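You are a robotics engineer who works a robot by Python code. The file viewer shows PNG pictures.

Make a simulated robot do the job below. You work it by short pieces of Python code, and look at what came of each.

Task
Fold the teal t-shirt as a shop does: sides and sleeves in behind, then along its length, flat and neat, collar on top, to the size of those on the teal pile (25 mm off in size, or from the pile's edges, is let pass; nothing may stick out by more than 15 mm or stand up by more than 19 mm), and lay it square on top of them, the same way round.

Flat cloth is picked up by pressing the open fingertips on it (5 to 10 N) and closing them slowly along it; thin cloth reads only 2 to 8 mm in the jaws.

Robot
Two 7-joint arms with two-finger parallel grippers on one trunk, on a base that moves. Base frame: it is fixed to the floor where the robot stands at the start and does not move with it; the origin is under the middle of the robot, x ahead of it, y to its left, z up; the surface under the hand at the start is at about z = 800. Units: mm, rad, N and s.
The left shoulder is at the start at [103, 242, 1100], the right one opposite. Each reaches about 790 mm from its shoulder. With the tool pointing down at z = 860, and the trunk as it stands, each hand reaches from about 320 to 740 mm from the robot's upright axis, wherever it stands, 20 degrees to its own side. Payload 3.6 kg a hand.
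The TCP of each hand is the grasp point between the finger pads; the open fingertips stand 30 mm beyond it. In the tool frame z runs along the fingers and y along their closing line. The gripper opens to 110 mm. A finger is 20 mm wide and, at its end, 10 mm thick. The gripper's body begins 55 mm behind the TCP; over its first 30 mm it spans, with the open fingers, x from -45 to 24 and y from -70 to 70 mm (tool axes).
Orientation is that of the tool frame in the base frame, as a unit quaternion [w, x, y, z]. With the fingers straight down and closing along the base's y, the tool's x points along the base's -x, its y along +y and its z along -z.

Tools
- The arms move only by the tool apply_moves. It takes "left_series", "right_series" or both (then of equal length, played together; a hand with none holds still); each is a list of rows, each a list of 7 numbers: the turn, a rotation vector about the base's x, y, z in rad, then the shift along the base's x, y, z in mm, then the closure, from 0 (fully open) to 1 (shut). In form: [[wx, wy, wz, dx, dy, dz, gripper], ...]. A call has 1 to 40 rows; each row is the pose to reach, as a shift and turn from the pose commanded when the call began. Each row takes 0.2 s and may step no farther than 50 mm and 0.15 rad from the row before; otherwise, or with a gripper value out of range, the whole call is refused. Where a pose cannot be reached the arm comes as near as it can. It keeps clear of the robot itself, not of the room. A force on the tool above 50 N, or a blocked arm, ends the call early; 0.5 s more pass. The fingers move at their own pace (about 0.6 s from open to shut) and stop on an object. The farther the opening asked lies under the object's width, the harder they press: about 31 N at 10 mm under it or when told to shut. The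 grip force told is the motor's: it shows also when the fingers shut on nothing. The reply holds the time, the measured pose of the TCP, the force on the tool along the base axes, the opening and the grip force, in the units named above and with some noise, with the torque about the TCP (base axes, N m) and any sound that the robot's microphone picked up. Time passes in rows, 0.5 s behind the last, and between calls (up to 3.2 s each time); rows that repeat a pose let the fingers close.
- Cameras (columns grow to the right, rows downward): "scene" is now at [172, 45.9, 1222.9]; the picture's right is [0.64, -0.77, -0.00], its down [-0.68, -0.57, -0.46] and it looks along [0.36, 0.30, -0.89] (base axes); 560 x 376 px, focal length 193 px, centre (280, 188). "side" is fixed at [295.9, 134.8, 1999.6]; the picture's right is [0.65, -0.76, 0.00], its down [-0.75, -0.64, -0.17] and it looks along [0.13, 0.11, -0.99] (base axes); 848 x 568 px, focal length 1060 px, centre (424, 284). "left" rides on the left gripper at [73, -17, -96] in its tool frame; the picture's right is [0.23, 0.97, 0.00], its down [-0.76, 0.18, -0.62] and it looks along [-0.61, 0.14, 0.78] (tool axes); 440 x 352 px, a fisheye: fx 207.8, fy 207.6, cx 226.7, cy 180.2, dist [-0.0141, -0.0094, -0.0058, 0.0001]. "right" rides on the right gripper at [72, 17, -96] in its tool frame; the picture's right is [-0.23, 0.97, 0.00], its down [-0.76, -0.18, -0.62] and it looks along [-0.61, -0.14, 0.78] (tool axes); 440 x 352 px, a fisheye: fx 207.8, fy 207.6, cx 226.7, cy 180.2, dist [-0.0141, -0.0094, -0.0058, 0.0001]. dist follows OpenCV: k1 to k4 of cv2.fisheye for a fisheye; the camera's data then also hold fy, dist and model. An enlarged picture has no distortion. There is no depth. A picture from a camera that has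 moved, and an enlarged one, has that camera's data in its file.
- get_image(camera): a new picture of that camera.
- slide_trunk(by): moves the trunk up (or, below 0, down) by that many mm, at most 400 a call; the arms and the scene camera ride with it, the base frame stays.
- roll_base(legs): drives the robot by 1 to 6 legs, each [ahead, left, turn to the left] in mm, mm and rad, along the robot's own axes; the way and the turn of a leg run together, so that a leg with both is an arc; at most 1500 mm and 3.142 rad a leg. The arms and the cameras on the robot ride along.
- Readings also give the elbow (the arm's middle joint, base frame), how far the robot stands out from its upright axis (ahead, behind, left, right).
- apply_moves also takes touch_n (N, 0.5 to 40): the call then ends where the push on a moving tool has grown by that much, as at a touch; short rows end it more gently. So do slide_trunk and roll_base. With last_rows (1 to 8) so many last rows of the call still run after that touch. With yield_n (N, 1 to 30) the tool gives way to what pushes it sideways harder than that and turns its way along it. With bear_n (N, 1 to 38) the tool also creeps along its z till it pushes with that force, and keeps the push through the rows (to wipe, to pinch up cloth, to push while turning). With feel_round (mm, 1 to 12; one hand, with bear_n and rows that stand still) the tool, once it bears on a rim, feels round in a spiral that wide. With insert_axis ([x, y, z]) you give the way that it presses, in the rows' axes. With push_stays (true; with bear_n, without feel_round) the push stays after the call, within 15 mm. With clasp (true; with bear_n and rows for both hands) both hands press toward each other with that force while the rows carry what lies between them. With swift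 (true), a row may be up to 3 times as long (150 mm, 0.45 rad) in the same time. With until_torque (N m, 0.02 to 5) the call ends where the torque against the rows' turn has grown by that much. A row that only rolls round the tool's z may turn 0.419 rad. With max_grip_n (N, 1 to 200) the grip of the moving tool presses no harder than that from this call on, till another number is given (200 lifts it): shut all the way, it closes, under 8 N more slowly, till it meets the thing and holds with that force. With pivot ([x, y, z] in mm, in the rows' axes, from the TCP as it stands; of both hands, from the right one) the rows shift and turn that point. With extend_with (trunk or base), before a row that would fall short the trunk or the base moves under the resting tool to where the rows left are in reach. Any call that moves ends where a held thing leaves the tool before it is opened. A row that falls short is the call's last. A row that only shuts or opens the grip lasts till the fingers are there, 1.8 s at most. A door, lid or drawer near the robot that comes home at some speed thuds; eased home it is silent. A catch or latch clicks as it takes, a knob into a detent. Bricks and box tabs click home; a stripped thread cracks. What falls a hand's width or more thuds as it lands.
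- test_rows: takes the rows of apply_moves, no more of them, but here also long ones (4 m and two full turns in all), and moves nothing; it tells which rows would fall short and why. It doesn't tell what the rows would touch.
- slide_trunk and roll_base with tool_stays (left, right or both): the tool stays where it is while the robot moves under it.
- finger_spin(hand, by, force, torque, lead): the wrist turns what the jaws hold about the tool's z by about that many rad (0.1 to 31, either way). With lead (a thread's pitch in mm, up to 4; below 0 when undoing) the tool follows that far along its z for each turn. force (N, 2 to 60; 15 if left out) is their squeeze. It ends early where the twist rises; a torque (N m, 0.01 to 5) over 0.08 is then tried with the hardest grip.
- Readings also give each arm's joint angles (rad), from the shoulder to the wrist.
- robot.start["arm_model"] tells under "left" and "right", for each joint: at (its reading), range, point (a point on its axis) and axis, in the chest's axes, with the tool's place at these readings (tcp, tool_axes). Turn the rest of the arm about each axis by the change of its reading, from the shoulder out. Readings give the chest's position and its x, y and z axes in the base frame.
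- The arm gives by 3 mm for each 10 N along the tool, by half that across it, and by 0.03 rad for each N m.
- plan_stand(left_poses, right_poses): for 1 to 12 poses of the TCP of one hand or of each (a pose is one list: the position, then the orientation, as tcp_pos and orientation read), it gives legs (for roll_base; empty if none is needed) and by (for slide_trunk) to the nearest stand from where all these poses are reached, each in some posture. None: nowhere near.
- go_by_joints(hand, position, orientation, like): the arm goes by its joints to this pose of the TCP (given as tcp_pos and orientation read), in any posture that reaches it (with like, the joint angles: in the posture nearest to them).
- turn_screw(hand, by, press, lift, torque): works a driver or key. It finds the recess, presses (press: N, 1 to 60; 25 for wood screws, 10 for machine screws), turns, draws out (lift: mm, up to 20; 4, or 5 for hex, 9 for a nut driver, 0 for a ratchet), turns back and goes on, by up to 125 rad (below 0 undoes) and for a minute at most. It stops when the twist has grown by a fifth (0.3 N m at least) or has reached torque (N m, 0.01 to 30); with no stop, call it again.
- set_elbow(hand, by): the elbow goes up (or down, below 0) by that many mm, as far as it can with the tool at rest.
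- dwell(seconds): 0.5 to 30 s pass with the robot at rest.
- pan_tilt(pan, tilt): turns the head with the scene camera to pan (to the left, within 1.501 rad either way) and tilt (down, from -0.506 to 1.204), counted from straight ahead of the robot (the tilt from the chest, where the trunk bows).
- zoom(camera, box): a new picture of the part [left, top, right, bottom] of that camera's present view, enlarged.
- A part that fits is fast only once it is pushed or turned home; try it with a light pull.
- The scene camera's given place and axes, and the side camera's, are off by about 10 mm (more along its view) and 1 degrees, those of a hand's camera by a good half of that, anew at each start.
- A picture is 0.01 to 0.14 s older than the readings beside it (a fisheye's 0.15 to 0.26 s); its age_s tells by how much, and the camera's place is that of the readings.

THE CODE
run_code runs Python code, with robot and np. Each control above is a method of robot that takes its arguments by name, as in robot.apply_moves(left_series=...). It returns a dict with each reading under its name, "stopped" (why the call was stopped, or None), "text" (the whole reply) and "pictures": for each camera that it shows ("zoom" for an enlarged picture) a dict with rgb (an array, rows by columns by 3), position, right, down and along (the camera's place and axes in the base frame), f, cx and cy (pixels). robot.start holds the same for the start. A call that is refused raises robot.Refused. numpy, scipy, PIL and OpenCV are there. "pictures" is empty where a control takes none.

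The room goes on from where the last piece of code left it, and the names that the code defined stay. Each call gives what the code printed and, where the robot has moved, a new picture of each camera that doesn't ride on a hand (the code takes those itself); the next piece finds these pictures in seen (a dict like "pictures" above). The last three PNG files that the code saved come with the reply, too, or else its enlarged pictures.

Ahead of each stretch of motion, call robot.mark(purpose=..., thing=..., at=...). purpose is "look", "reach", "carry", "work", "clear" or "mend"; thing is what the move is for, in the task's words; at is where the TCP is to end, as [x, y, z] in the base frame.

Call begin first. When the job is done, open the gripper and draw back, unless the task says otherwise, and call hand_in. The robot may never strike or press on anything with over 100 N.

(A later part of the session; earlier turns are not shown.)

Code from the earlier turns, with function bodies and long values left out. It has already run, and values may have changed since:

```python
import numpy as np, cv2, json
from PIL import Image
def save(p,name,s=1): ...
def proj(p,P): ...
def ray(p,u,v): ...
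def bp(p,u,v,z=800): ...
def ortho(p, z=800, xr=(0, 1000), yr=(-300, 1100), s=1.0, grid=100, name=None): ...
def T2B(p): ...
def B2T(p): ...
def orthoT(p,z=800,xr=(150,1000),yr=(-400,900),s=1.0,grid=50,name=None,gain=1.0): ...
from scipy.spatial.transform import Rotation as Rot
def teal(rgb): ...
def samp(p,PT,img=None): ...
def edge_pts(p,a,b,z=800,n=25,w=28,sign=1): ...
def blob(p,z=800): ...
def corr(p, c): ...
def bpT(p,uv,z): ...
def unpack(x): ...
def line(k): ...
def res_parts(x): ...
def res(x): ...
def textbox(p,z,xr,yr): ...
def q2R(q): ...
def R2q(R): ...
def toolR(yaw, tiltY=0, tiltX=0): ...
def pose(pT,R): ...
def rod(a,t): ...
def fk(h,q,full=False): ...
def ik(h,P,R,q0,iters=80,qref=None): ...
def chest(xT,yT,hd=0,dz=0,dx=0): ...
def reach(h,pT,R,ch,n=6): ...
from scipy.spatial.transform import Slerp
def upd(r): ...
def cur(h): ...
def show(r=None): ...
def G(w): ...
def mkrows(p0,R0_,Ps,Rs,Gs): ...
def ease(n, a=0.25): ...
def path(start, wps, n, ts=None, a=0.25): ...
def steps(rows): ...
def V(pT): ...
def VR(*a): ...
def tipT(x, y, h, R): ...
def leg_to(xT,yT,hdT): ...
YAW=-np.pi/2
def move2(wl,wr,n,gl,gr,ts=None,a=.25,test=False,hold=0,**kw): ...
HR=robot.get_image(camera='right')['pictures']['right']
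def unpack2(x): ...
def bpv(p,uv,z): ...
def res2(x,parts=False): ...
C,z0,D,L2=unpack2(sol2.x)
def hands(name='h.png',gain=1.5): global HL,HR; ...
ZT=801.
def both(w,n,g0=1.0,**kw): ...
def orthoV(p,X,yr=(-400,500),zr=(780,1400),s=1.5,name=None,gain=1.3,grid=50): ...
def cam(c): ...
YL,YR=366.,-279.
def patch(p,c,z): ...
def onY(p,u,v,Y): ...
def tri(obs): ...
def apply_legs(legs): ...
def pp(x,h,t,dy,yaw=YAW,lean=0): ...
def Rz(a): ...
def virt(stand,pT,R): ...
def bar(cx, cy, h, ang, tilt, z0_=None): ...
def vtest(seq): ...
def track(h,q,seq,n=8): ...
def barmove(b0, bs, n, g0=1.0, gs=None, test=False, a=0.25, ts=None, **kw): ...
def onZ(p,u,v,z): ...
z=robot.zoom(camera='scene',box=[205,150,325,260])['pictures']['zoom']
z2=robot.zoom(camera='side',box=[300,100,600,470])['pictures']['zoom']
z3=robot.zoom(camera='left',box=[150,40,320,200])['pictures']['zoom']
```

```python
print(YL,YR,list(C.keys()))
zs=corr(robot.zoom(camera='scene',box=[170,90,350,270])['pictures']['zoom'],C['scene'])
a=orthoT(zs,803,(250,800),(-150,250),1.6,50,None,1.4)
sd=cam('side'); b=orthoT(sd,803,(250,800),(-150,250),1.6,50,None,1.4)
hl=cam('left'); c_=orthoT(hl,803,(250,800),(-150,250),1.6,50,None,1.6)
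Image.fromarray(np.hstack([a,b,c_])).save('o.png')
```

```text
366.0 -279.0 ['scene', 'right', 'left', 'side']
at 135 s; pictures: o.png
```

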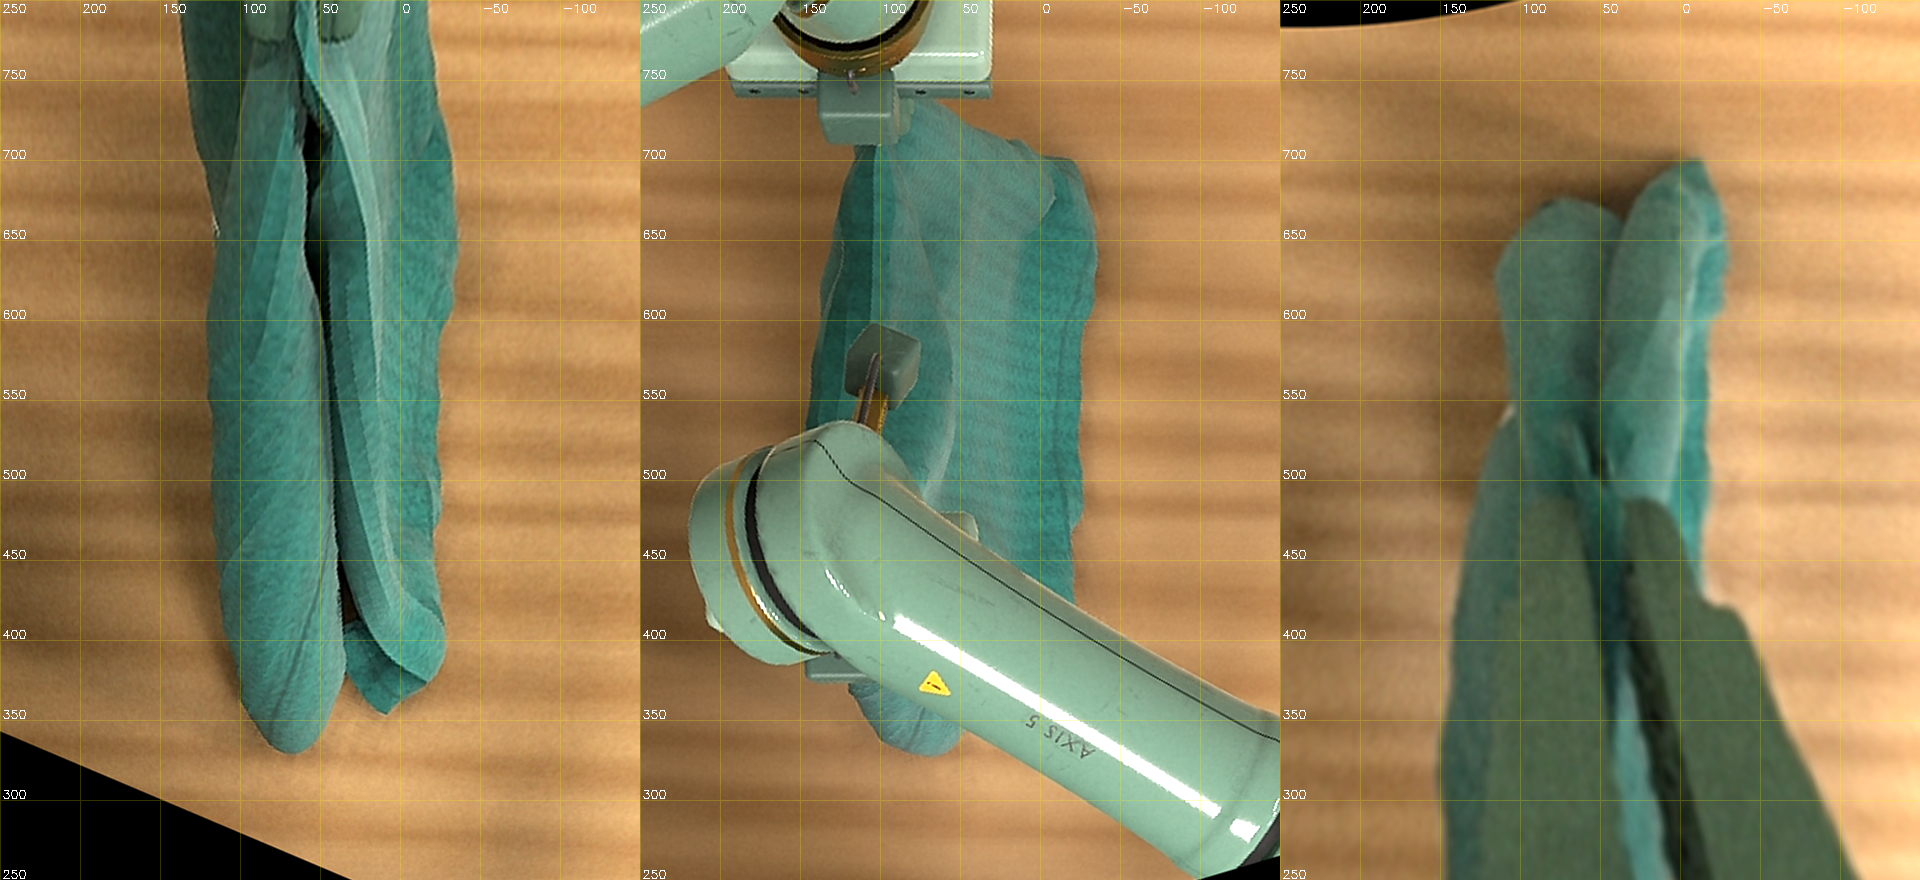

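```python
zz=corr(robot.zoom(camera='scene',box=[255,185,310,235])['pictures']['zoom'],C['scene'])
im=np.clip(zz['rgb'].astype(float)*2.0,0,255); save(im,'z.png',2); print(zz['rgb'].shape)
z3=corr(robot.zoom(camera='right',box=[200,20,320,140])['pictures']['zoom'],C['right']); save(np.clip(z3['rgb']*1.8,0,255),'z3.png',2); print(z3['rgb'].shape)
```

```text
(376, 560, 3)
(440, 440, 3)
at 135 s; pictures: z.png, z3.png
```

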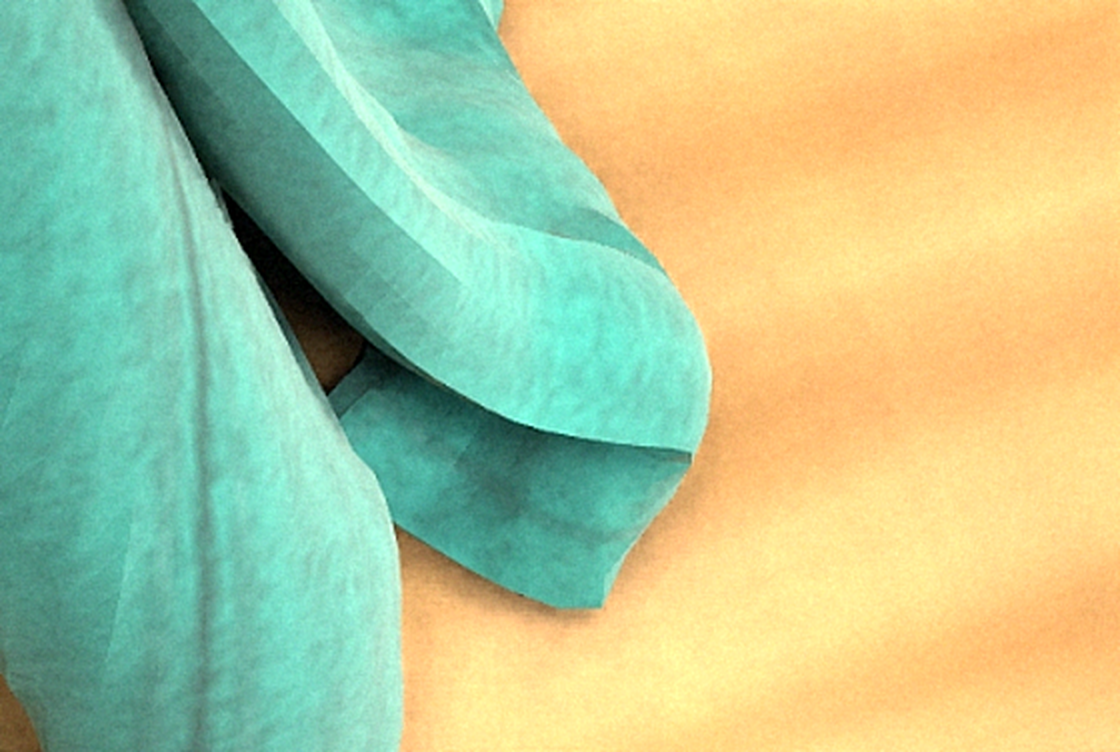

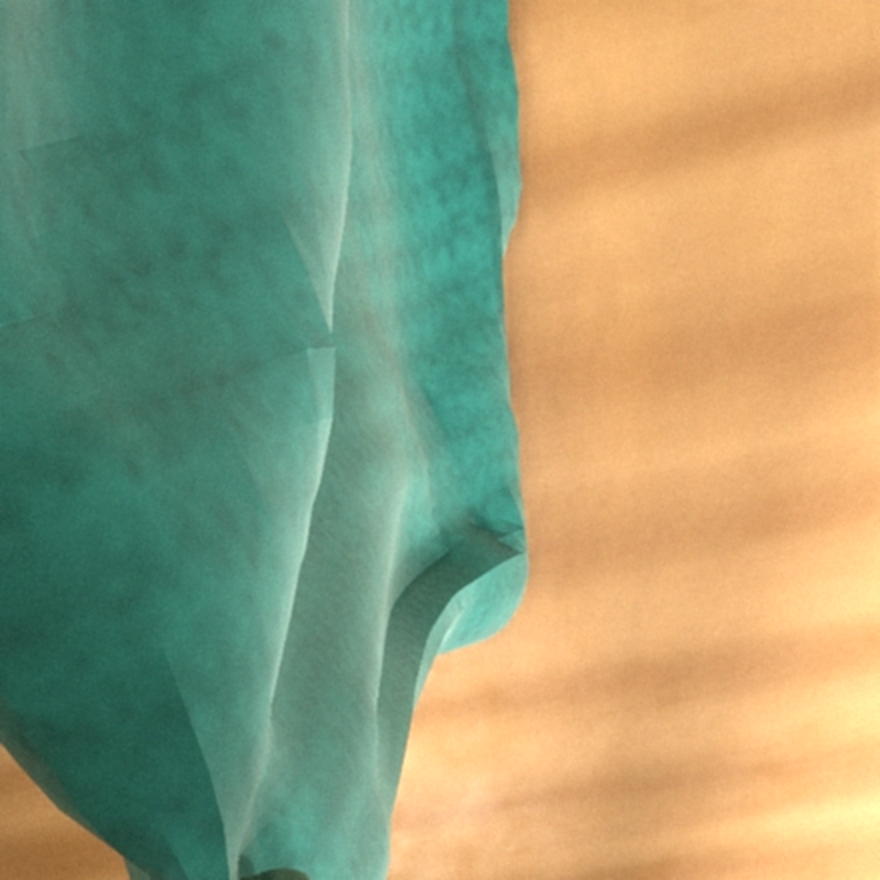

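```python
r=barmove((520,80,278,0,0),[(520,125,215,0,0),(520,190,135,0,0)],7)
zs=corr(robot.zoom(camera='scene',box=[130,90,350,270])['pictures']['zoom'],C['scene']); save(np.clip(zs['rgb']*1.4,0,255),'z.png',2)
hands()
```

```text
left max step (np.float64(30.8), np.float64(0.009))
right max step (np.float64(30.8), np.float64(0.007))
right hand would fall short: row 6, 7 (row 6: joint 2 at its end (1 is at the shoulder); short by 9.0 mm and 0.0 rad; no clear posture reaches the last pose from here; it does with the base 71.0 mm ahead and 71.0 to the left; it does with the tool turned by [0.244, 0.105, 0.0] rad about the base axes; with extend_with the robot looks for a place from which the rows are in reach)
at 135 s; pictures: scene, side, z.png, h.png
```

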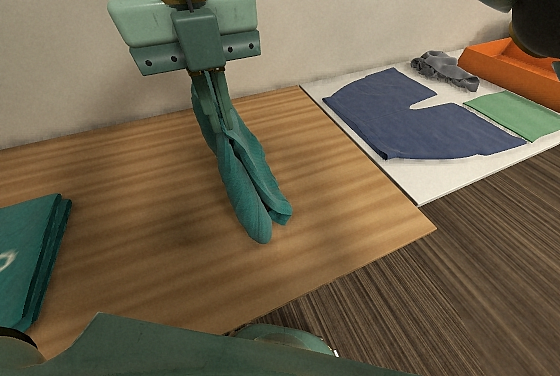

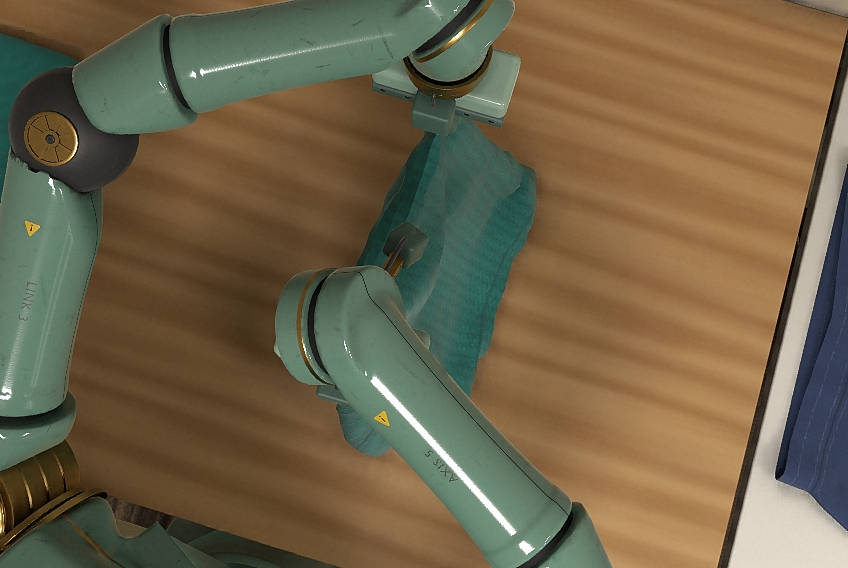

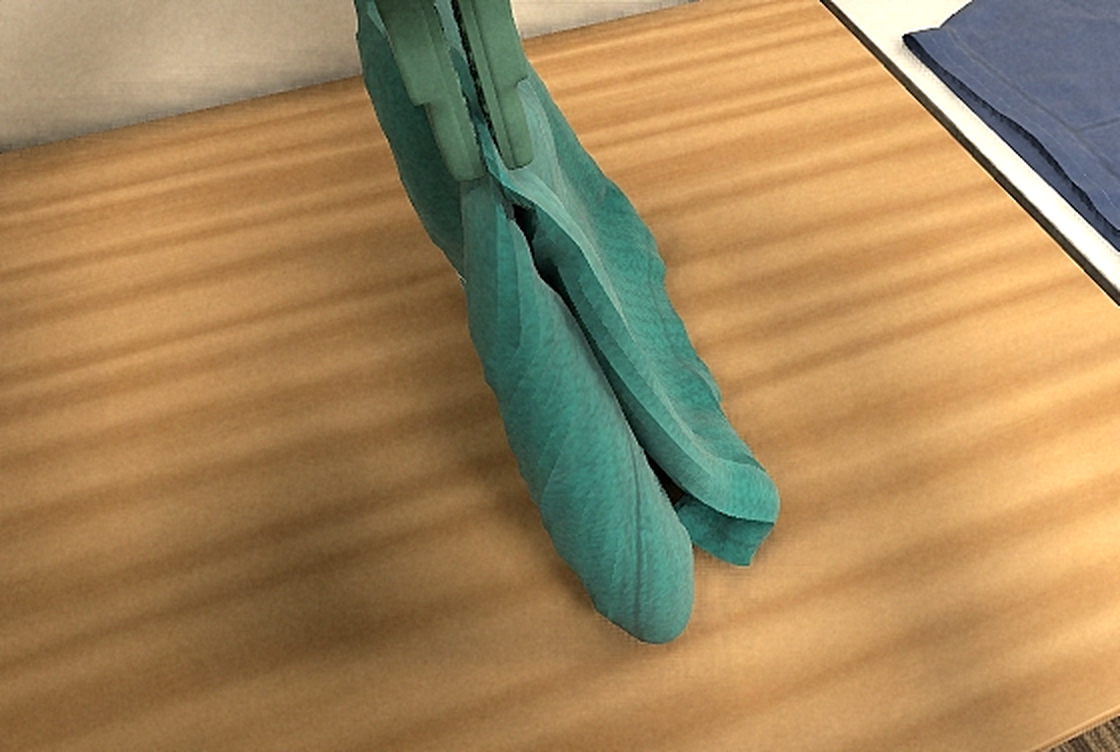

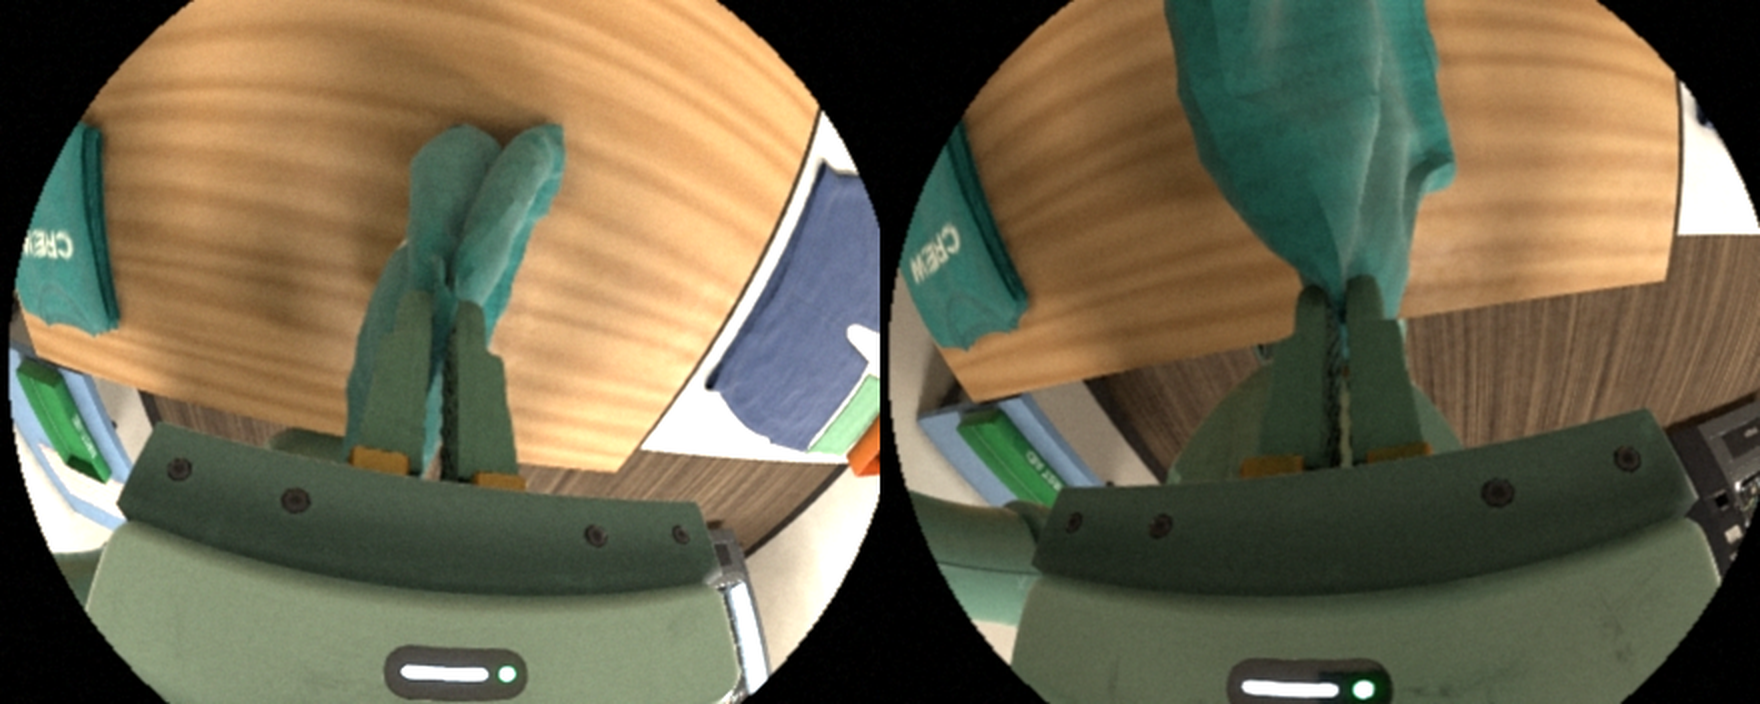

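```python
r=barmove((520,80,278,0,0),[(520,122,215,0,.17),(520,180,140,0,.35)],7)
zs=corr(robot.zoom(camera='scene',box=[130,90,350,270])['pictures']['zoom'],C['scene']); save(np.clip(zs['rgb']*1.4,0,255),'z.png',2)
hands()
```

```text
left max step (np.float64(28.7), np.float64(0.066))
right max step (np.float64(28.7), np.float64(0.066))
every row is in reach
stopped: None
left T [636.  169.8 969.2] z-axis [-0.    0.35 -0.94] y-axis [ 0.   -0.94 -0.35] F(T) [-0.1  0.1 -0.4] w 6.2 gf 19.0 q [2.24, 0.66, -2.12, 1.46, -2.02, 2.08, 0.52]
right T [403.3 169.4 969.6] z-axis [ 0.    0.35 -0.94] y-axis [-0.   -0.94 -0.35] F(T) [ 0.4  0.2 -0.3] w 4.7 gf 30.9 q [1.69, -0.23, -1.33, 1.51, -2.13, 1.82, 0.61]
base [-74.2, 171.3, -0.148] chest [8.1, 160.2, 1107.0] t 137.5
at 138 s; pictures: scene, side, z.png, h.png
```

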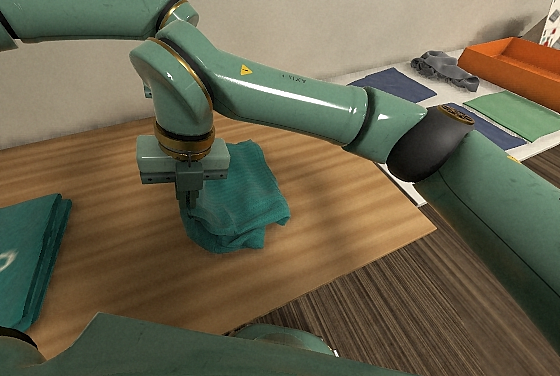

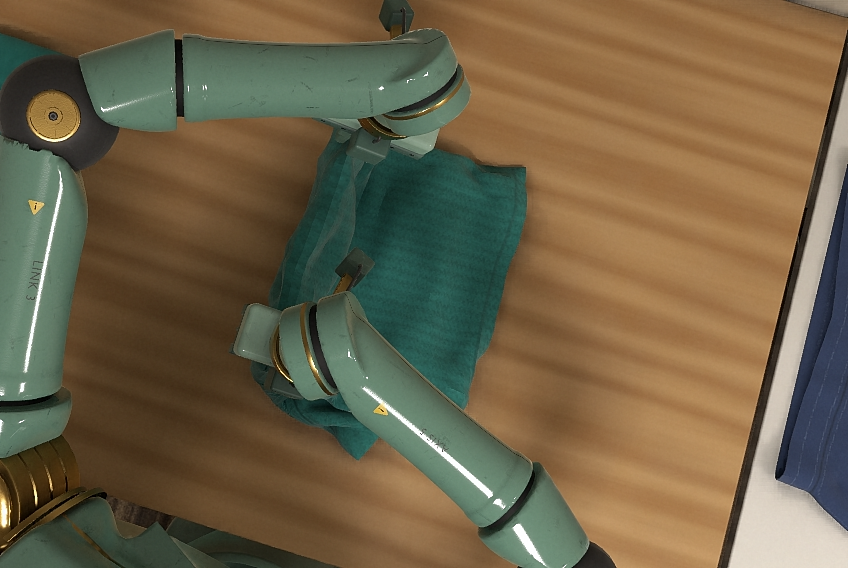

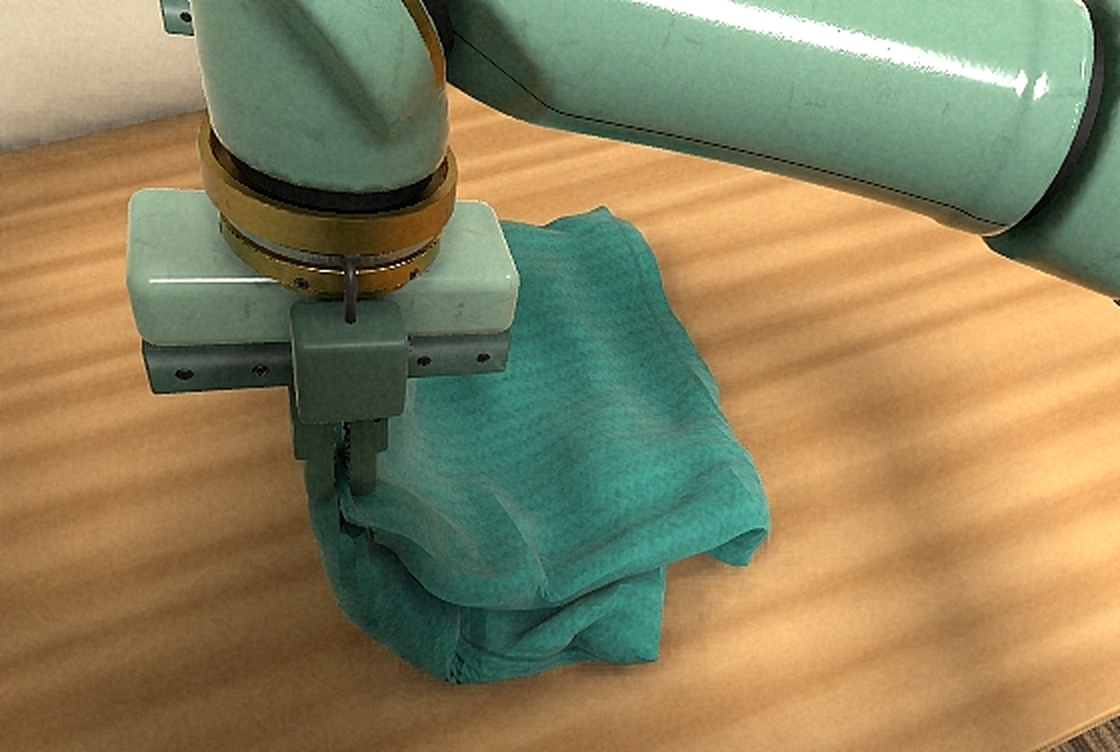

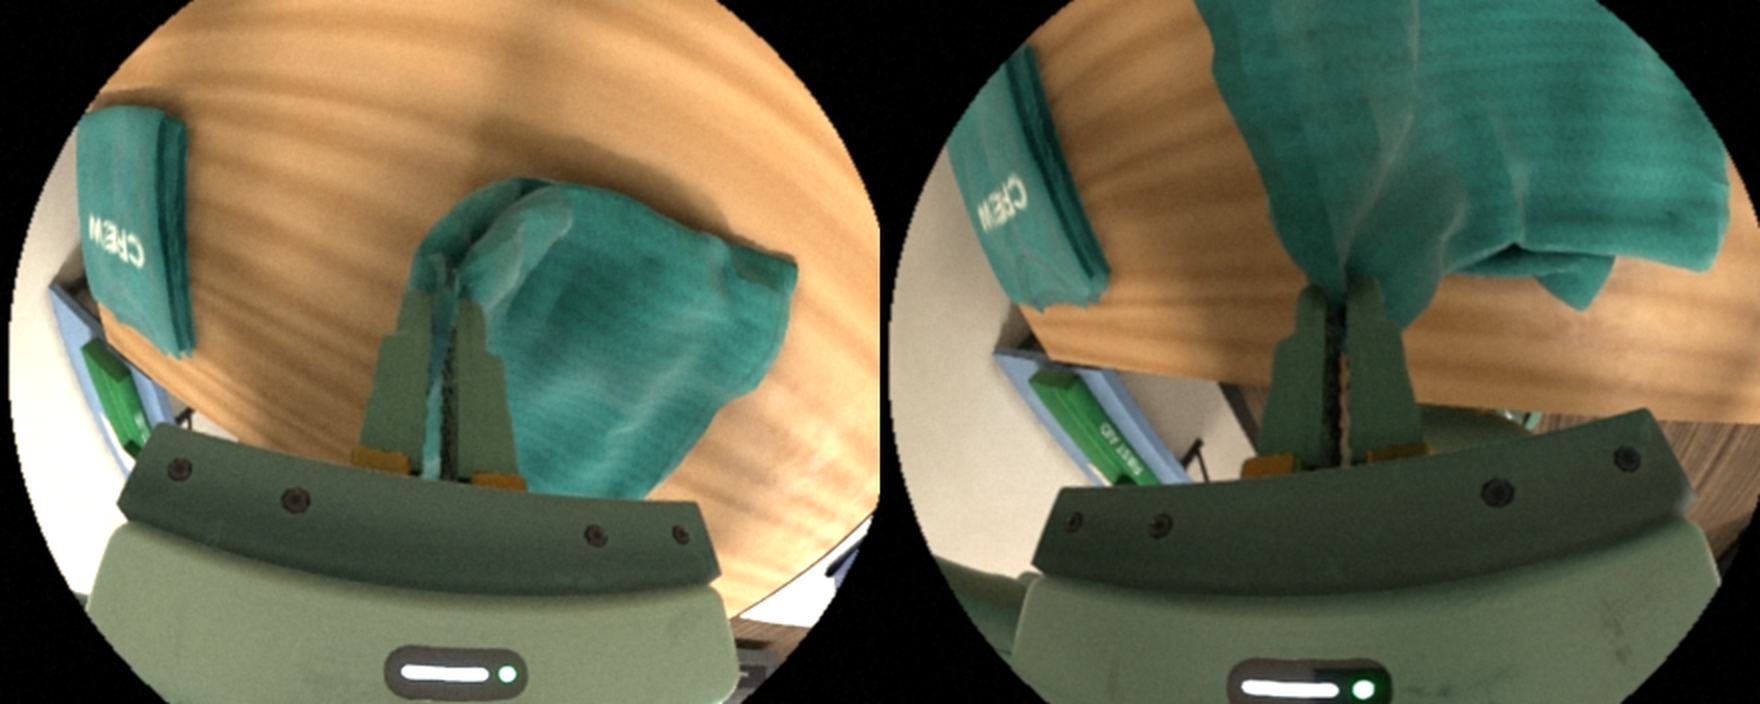

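```python
robot.mark(purpose="mend",thing="teal t-shirt, near corner of the hem",at=[float(v) for v in T2B([360,10,ZT+33])])
Rc=cur('right')[1]; Rv=toolR(YAW,0)
Rm=Slerp([0,1],Rot.from_matrix([Rc,Rv]))
w=[(tipT(403,178,146,Rc),Rc,G(34)),(tipT(398,160,178,Rm(.08).as_matrix()),Rm(.08).as_matrix(),G(34)),(tipT(368,50,140,Rm(.72).as_matrix()),Rm(.72).as_matrix(),G(15)),(tipT(350,5,65,Rv),Rv,1.0)]
ser=move2(None,w,18,None,1.0,ts=[0,.1,.24,.74,1],a=.12,test=True)
w2=w+[(tipT(360,10,0,Rv),Rv,1),(tipT(265,-10,0,Rv),Rv,1),(tipT(383,-5,0,Rv),Rv,1)]
_=move2(None,w2,30,None,1.0,test=True)
print([round(x[6],2) for x in ser['right_series']])
```

```text
right max step (np.float64(22.7), np.float64(0.125))
every row is in reach
right max step (np.float64(41.0), np.float64(0.104))
every row is in reach
[0.93, 0.77, 0.69, 0.69, 0.7, 0.72, 0.74, 0.76, 0.78, 0.8, 0.82, 0.84, 0.87, 0.9, 0.93, 0.96, 0.99, 1.0]
at 138 s; pictures: scene, side
```

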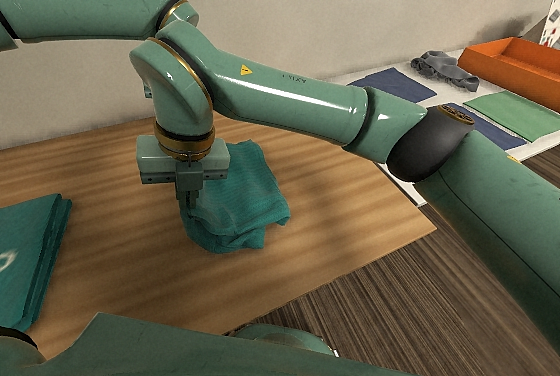

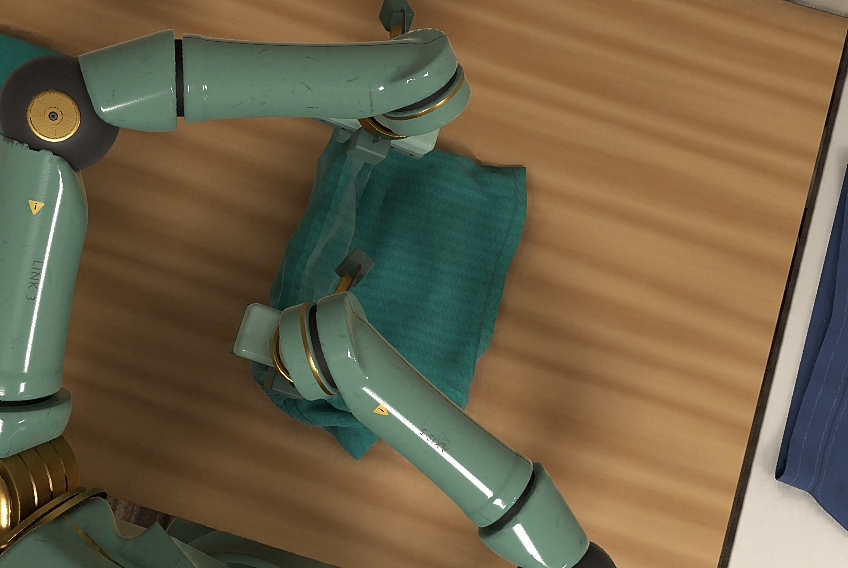

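```python
r=robot.apply_moves(**ser); show(r)
zs=corr(robot.zoom(camera='scene',box=[190,130,340,280])['pictures']['zoom'],C['scene']); save(np.clip(zs['rgb']*1.4,0,255),'z.png',2)
hands()
hr=corr(HR,C['right'])
a=orthoT(zs,804,(250,550),(-100,200),2.5,25,None,1.5); b=orthoT(hr,804,(250,550),(-100,200),2.5,25,None,1.7)
Image.fromarray(np.hstack([a,b])).save('o.png')
```

```text
stopped: None
left T [635.9 169.6 969.3] z-axis [-0.    0.35 -0.94] y-axis [ 0.   -0.94 -0.35] F(T) [-0.4  0.1 -0.3] w 6.2 gf 19.3 q [2.24, 0.66, -2.12, 1.46, -2.02, 2.09, 0.52]
right T [350.8   5.2 895.1] z-axis [ 0.  0. -1.] y-axis [ 1. -0.  0.] F(T) [-0.  -0.1  0. ] w 0.0 gf 23.5 q [1.87, 0.15, -1.68, 1.9, -2.08, 1.74, -0.91]
base [-74.1, 171.3, -0.148] chest [8.5, 160.2, 1105.9] t 146.2
at 146 s; pictures: scene, side, z.png, h.png, o.png
```

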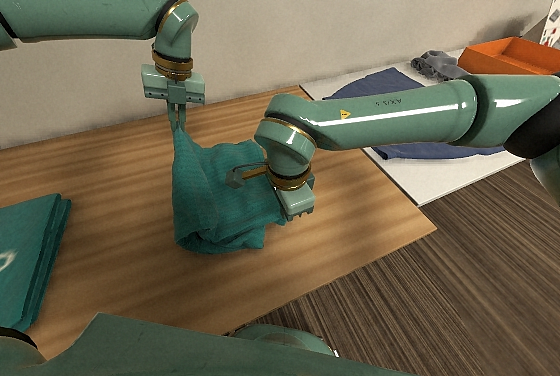

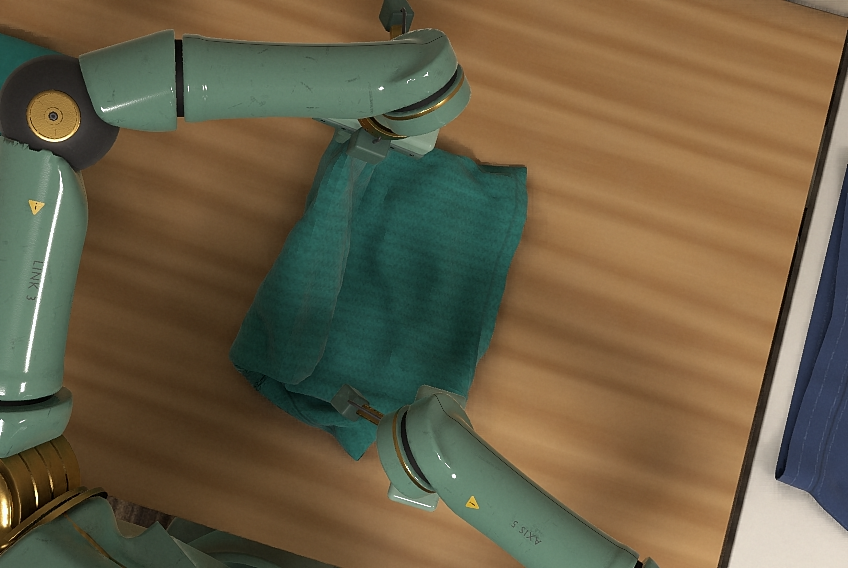

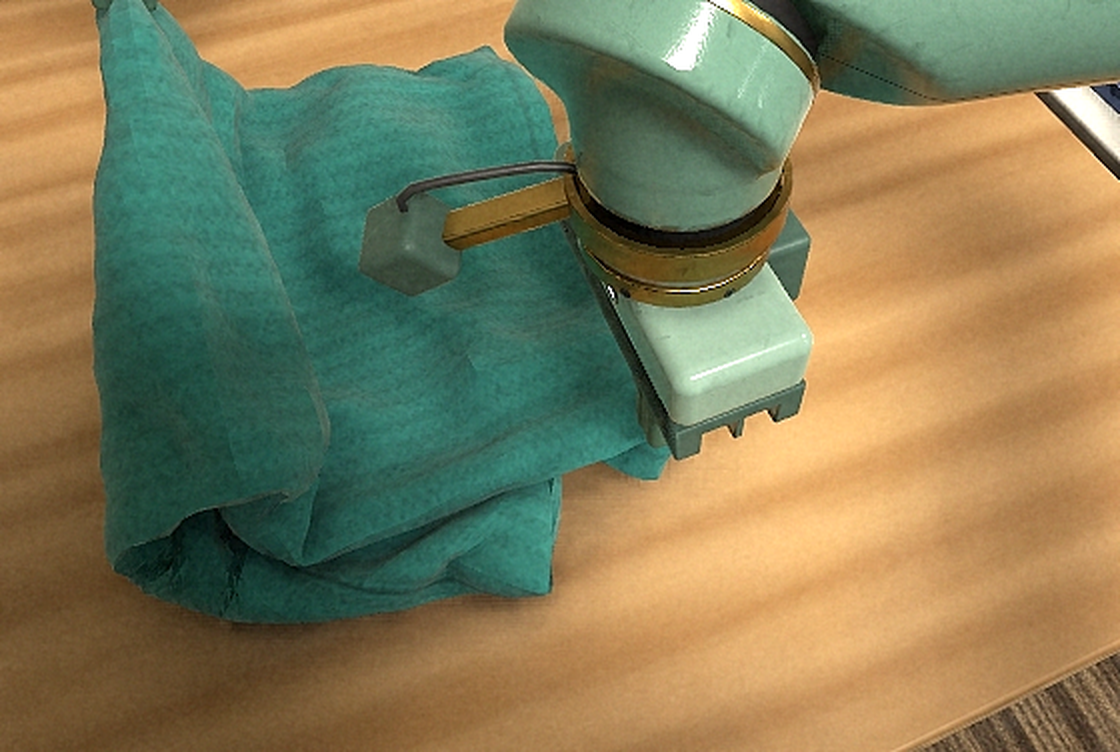

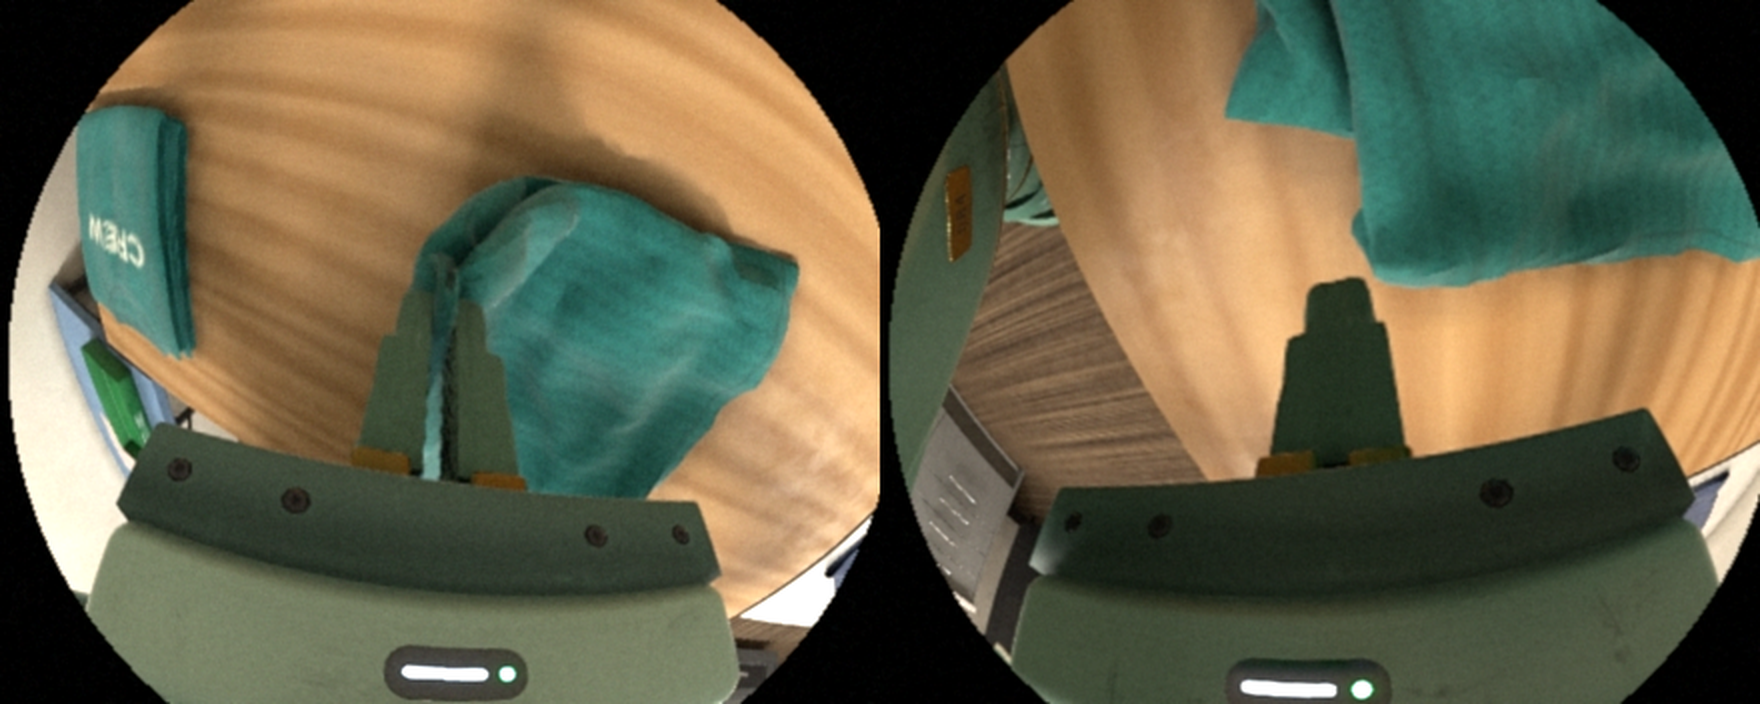

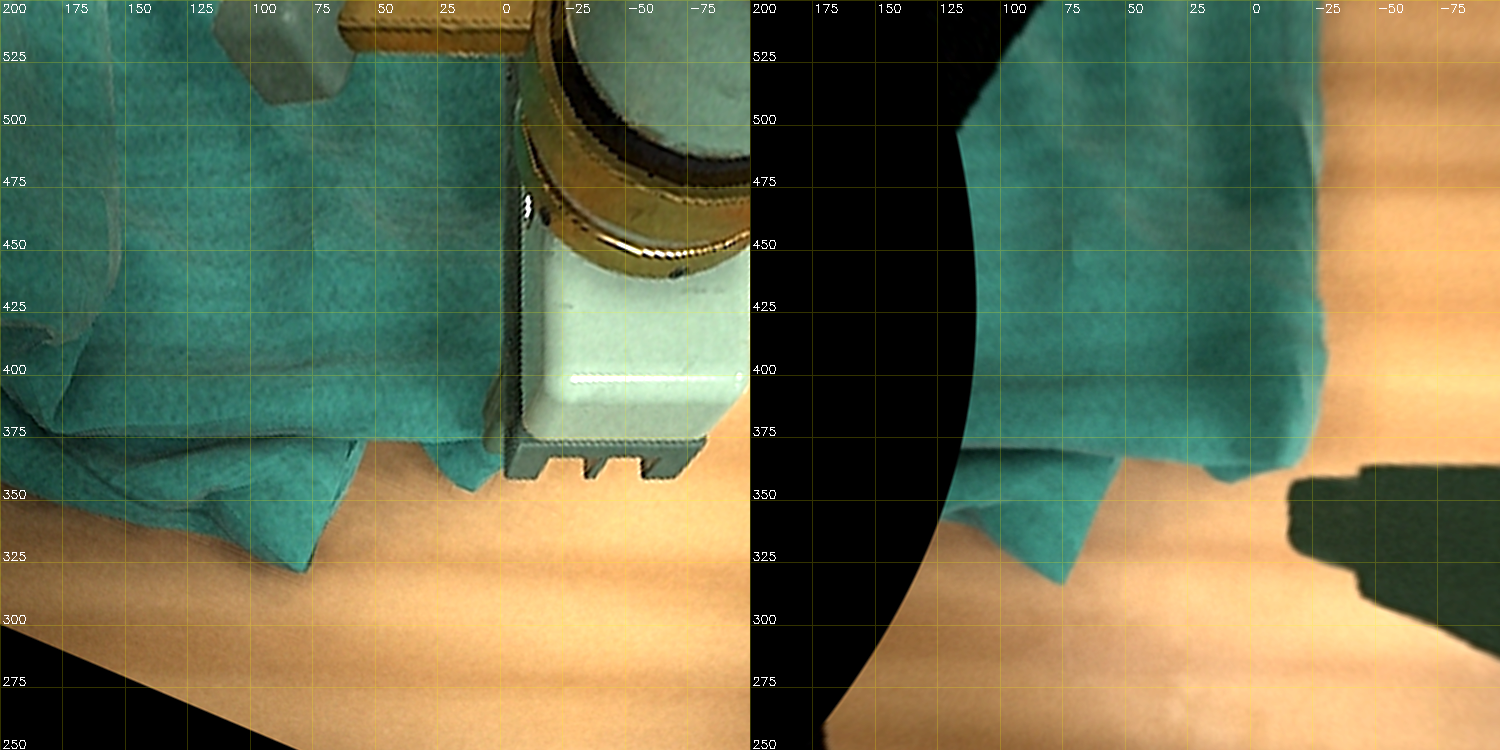

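```python
w=[(tipT(343,8,22,Rv),Rv,1),(tipT(347,8,7,Rv),Rv,1),(tipT(361,8,6,Rv),Rv,1)]
r=move2(None,w,7,None,1.0,ts=[0,.5,.75,1])
D=lambda x,y,z=0:[float(v) for v in T2B([x,y,z])]
rows=[[0,0,0,0,0,0,1]]*4+[[0,0,0,*D(-86*s,-28*s),1] for s in ease(8,.3)]
r=robot.apply_moves(right_series=rows,bear_n=4); show(r)
hands()
hr=corr(HR,C['right'])
zs=corr(robot.zoom(camera='scene',box=[190,130,340,280])['pictures']['zoom'],C['scene'])
a=orthoT(zs,804,(230,530),(-100,200),2.5,25,None,1.5); b=orthoT(hr,804,(230,530),(-100,200),2.5,25,None,1.7)
Image.fromarray(np.hstack([a,b])).save('o.png')
```

```text
right max step (np.float64(15.8), np.float64(0.002))
stopped: None
left T [635.9 169.5 969.3] z-axis [-0.    0.35 -0.94] y-axis [ 0.   -0.94 -0.35] F(T) [-0.2 -0.  -0.3] w 6.2 gf 18.8 q [2.24, 0.66, -2.12, 1.46, -2.02, 2.09, 0.52]
right T [360.4   7.9 837.8] z-axis [ 0.  0. -1.] y-axis [1. 0. 0.] F(T) [-0.  -0.1  0. ] w 0.0 gf 24.0 q [1.76, 0.12, -1.77, 1.83, -2.16, 1.65, -0.89]
base [-74.1, 171.4, -0.148] chest [8.5, 160.1, 1106.0] t 148.2
stopped: None
left T [636.1 169.7 969.1] z-axis [-0.    0.35 -0.94] y-axis [ 0.   -0.94 -0.35] F(T) [-0.4  0.1 -0.3] w 6.2 gf 18.9 q [2.24, 0.66, -2.12, 1.46, -2.02, 2.08, 0.52]
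right T [276.2 -20.1 829.2] z-axis [ 0.01  0.   -1.  ] y-axis [1.   0.   0.01] F(T) [3.1 0.9 3.3] w 0.0 gf 23.4 q [1.76, 0.31, -1.83, 2.19, -2.26, 1.64, -0.71]
base [-74.1, 171.4, -0.148] chest [8.6, 160.4, 1106.0] t 151.0
at 152 s; pictures: scene, side, h.png, o.png
```

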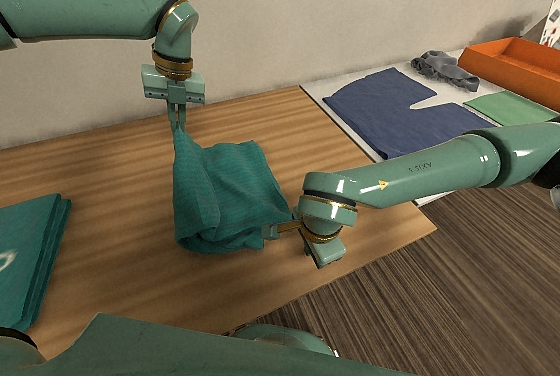

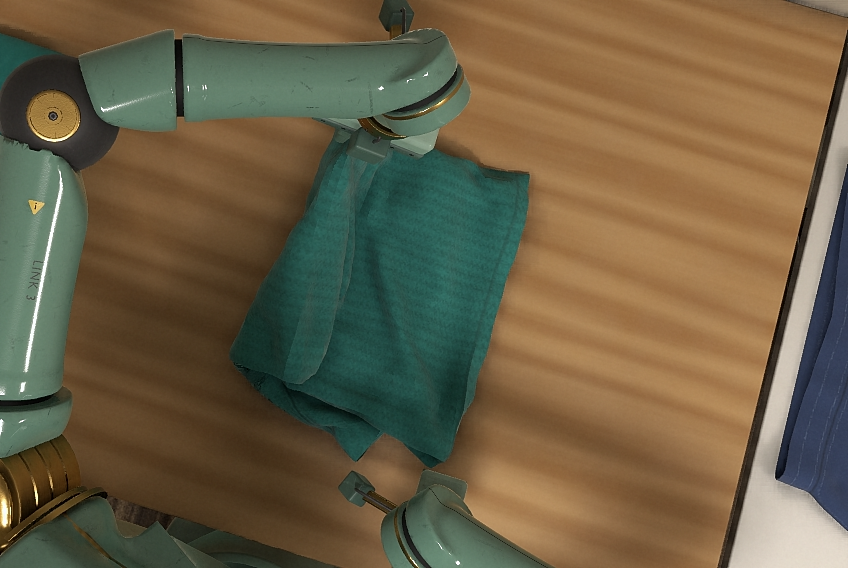

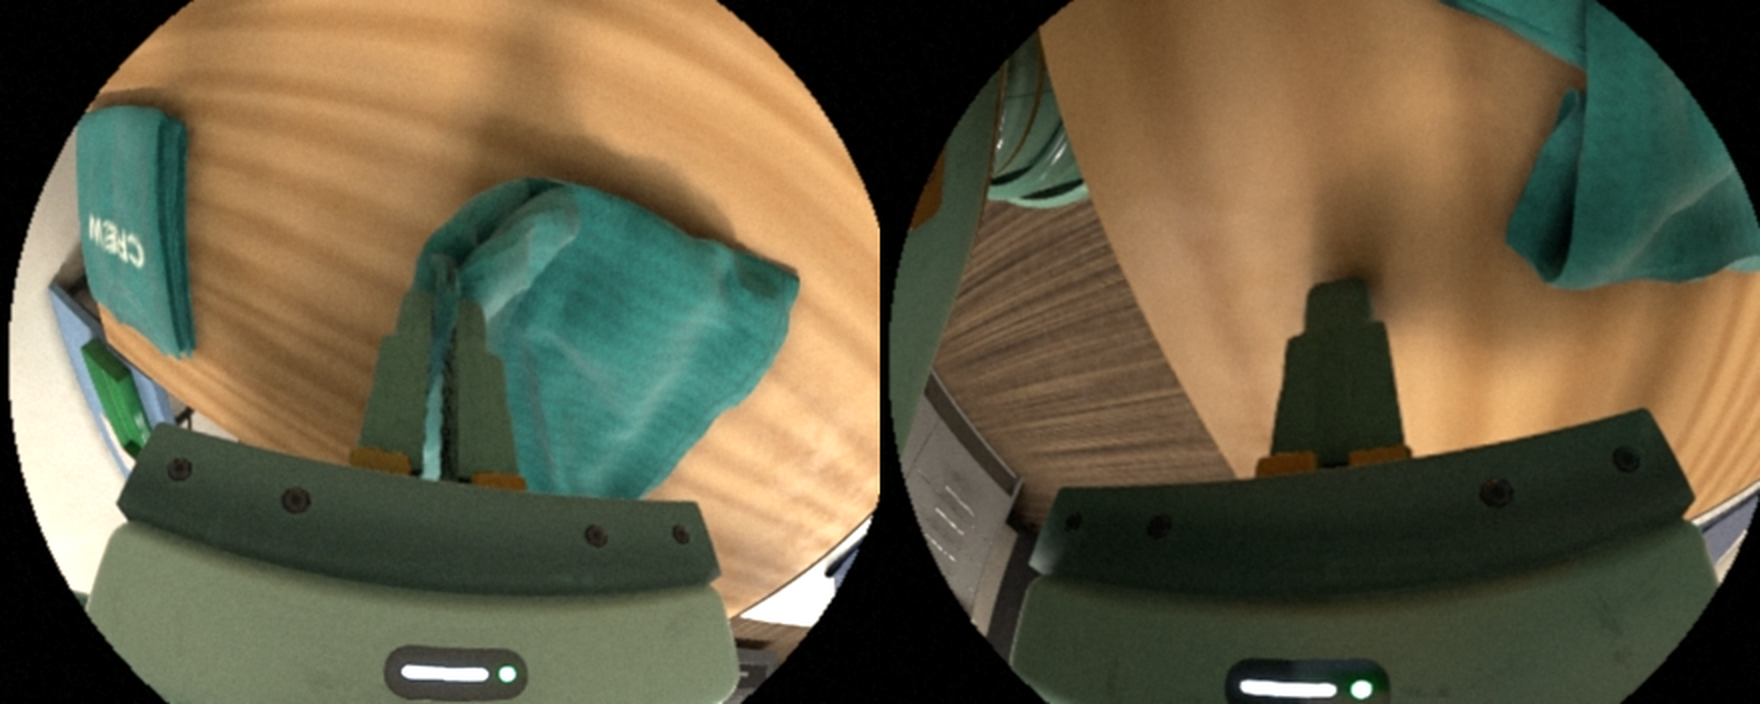

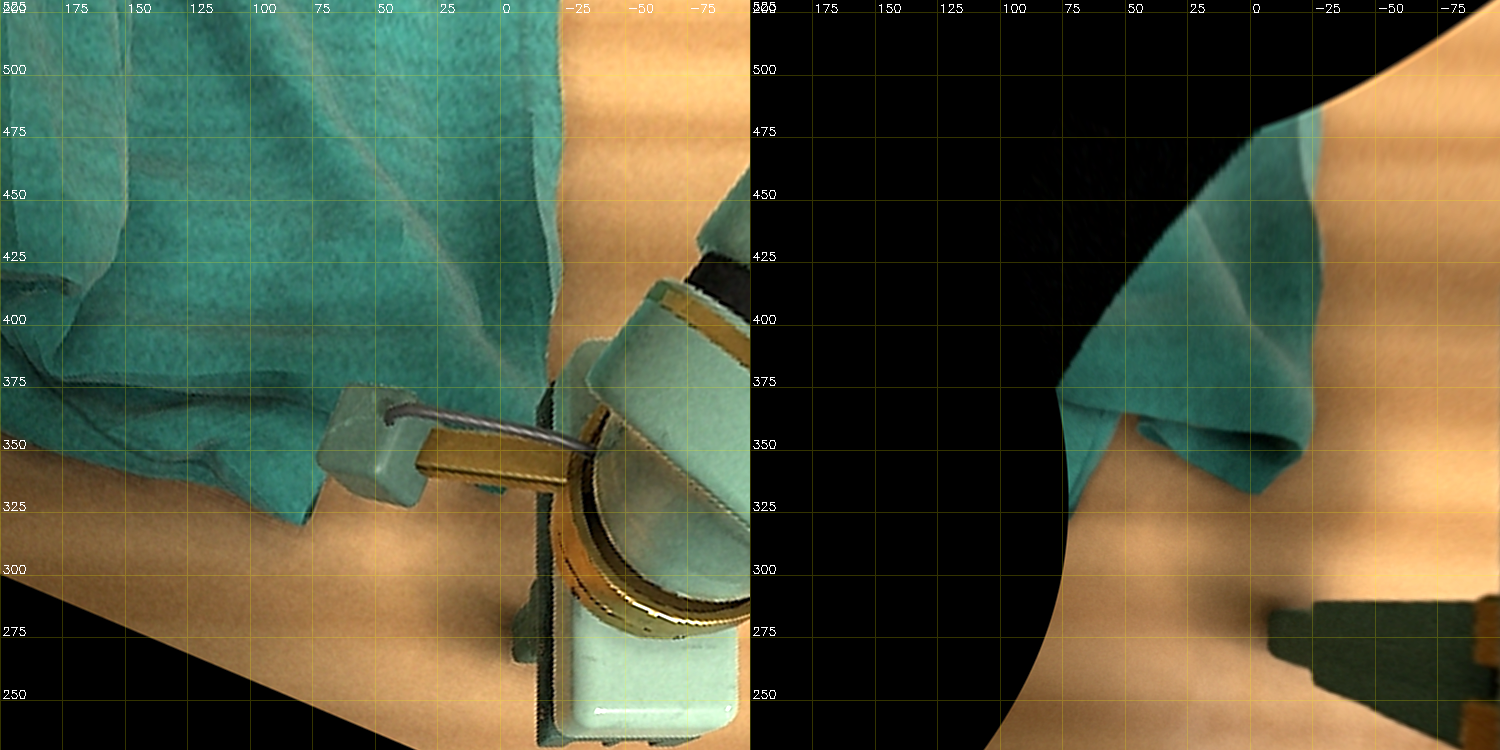

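```python
z3=corr(robot.zoom(camera='right',box=[290,20,420,160])['pictures']['zoom'],C['right']); save(np.clip(z3['rgb']*2.2,0,255),'z3.png',2)
z2=corr(robot.zoom(camera='side',box=[330,340,500,490])['pictures']['zoom'],C['side']); save(np.clip(z2['rgb']*2.0,0,255),'z2.png',1.5)
z2b=corr(robot.zoom(camera='side',box=[220,130,560,490])['pictures']['zoom'],C['side']); orthoT(z2b,806,(280,750),(-80,280),2.2,25,'o.png',2.0)
```

```text
at 156 s; pictures: z3.png, z2.png, o.png
```

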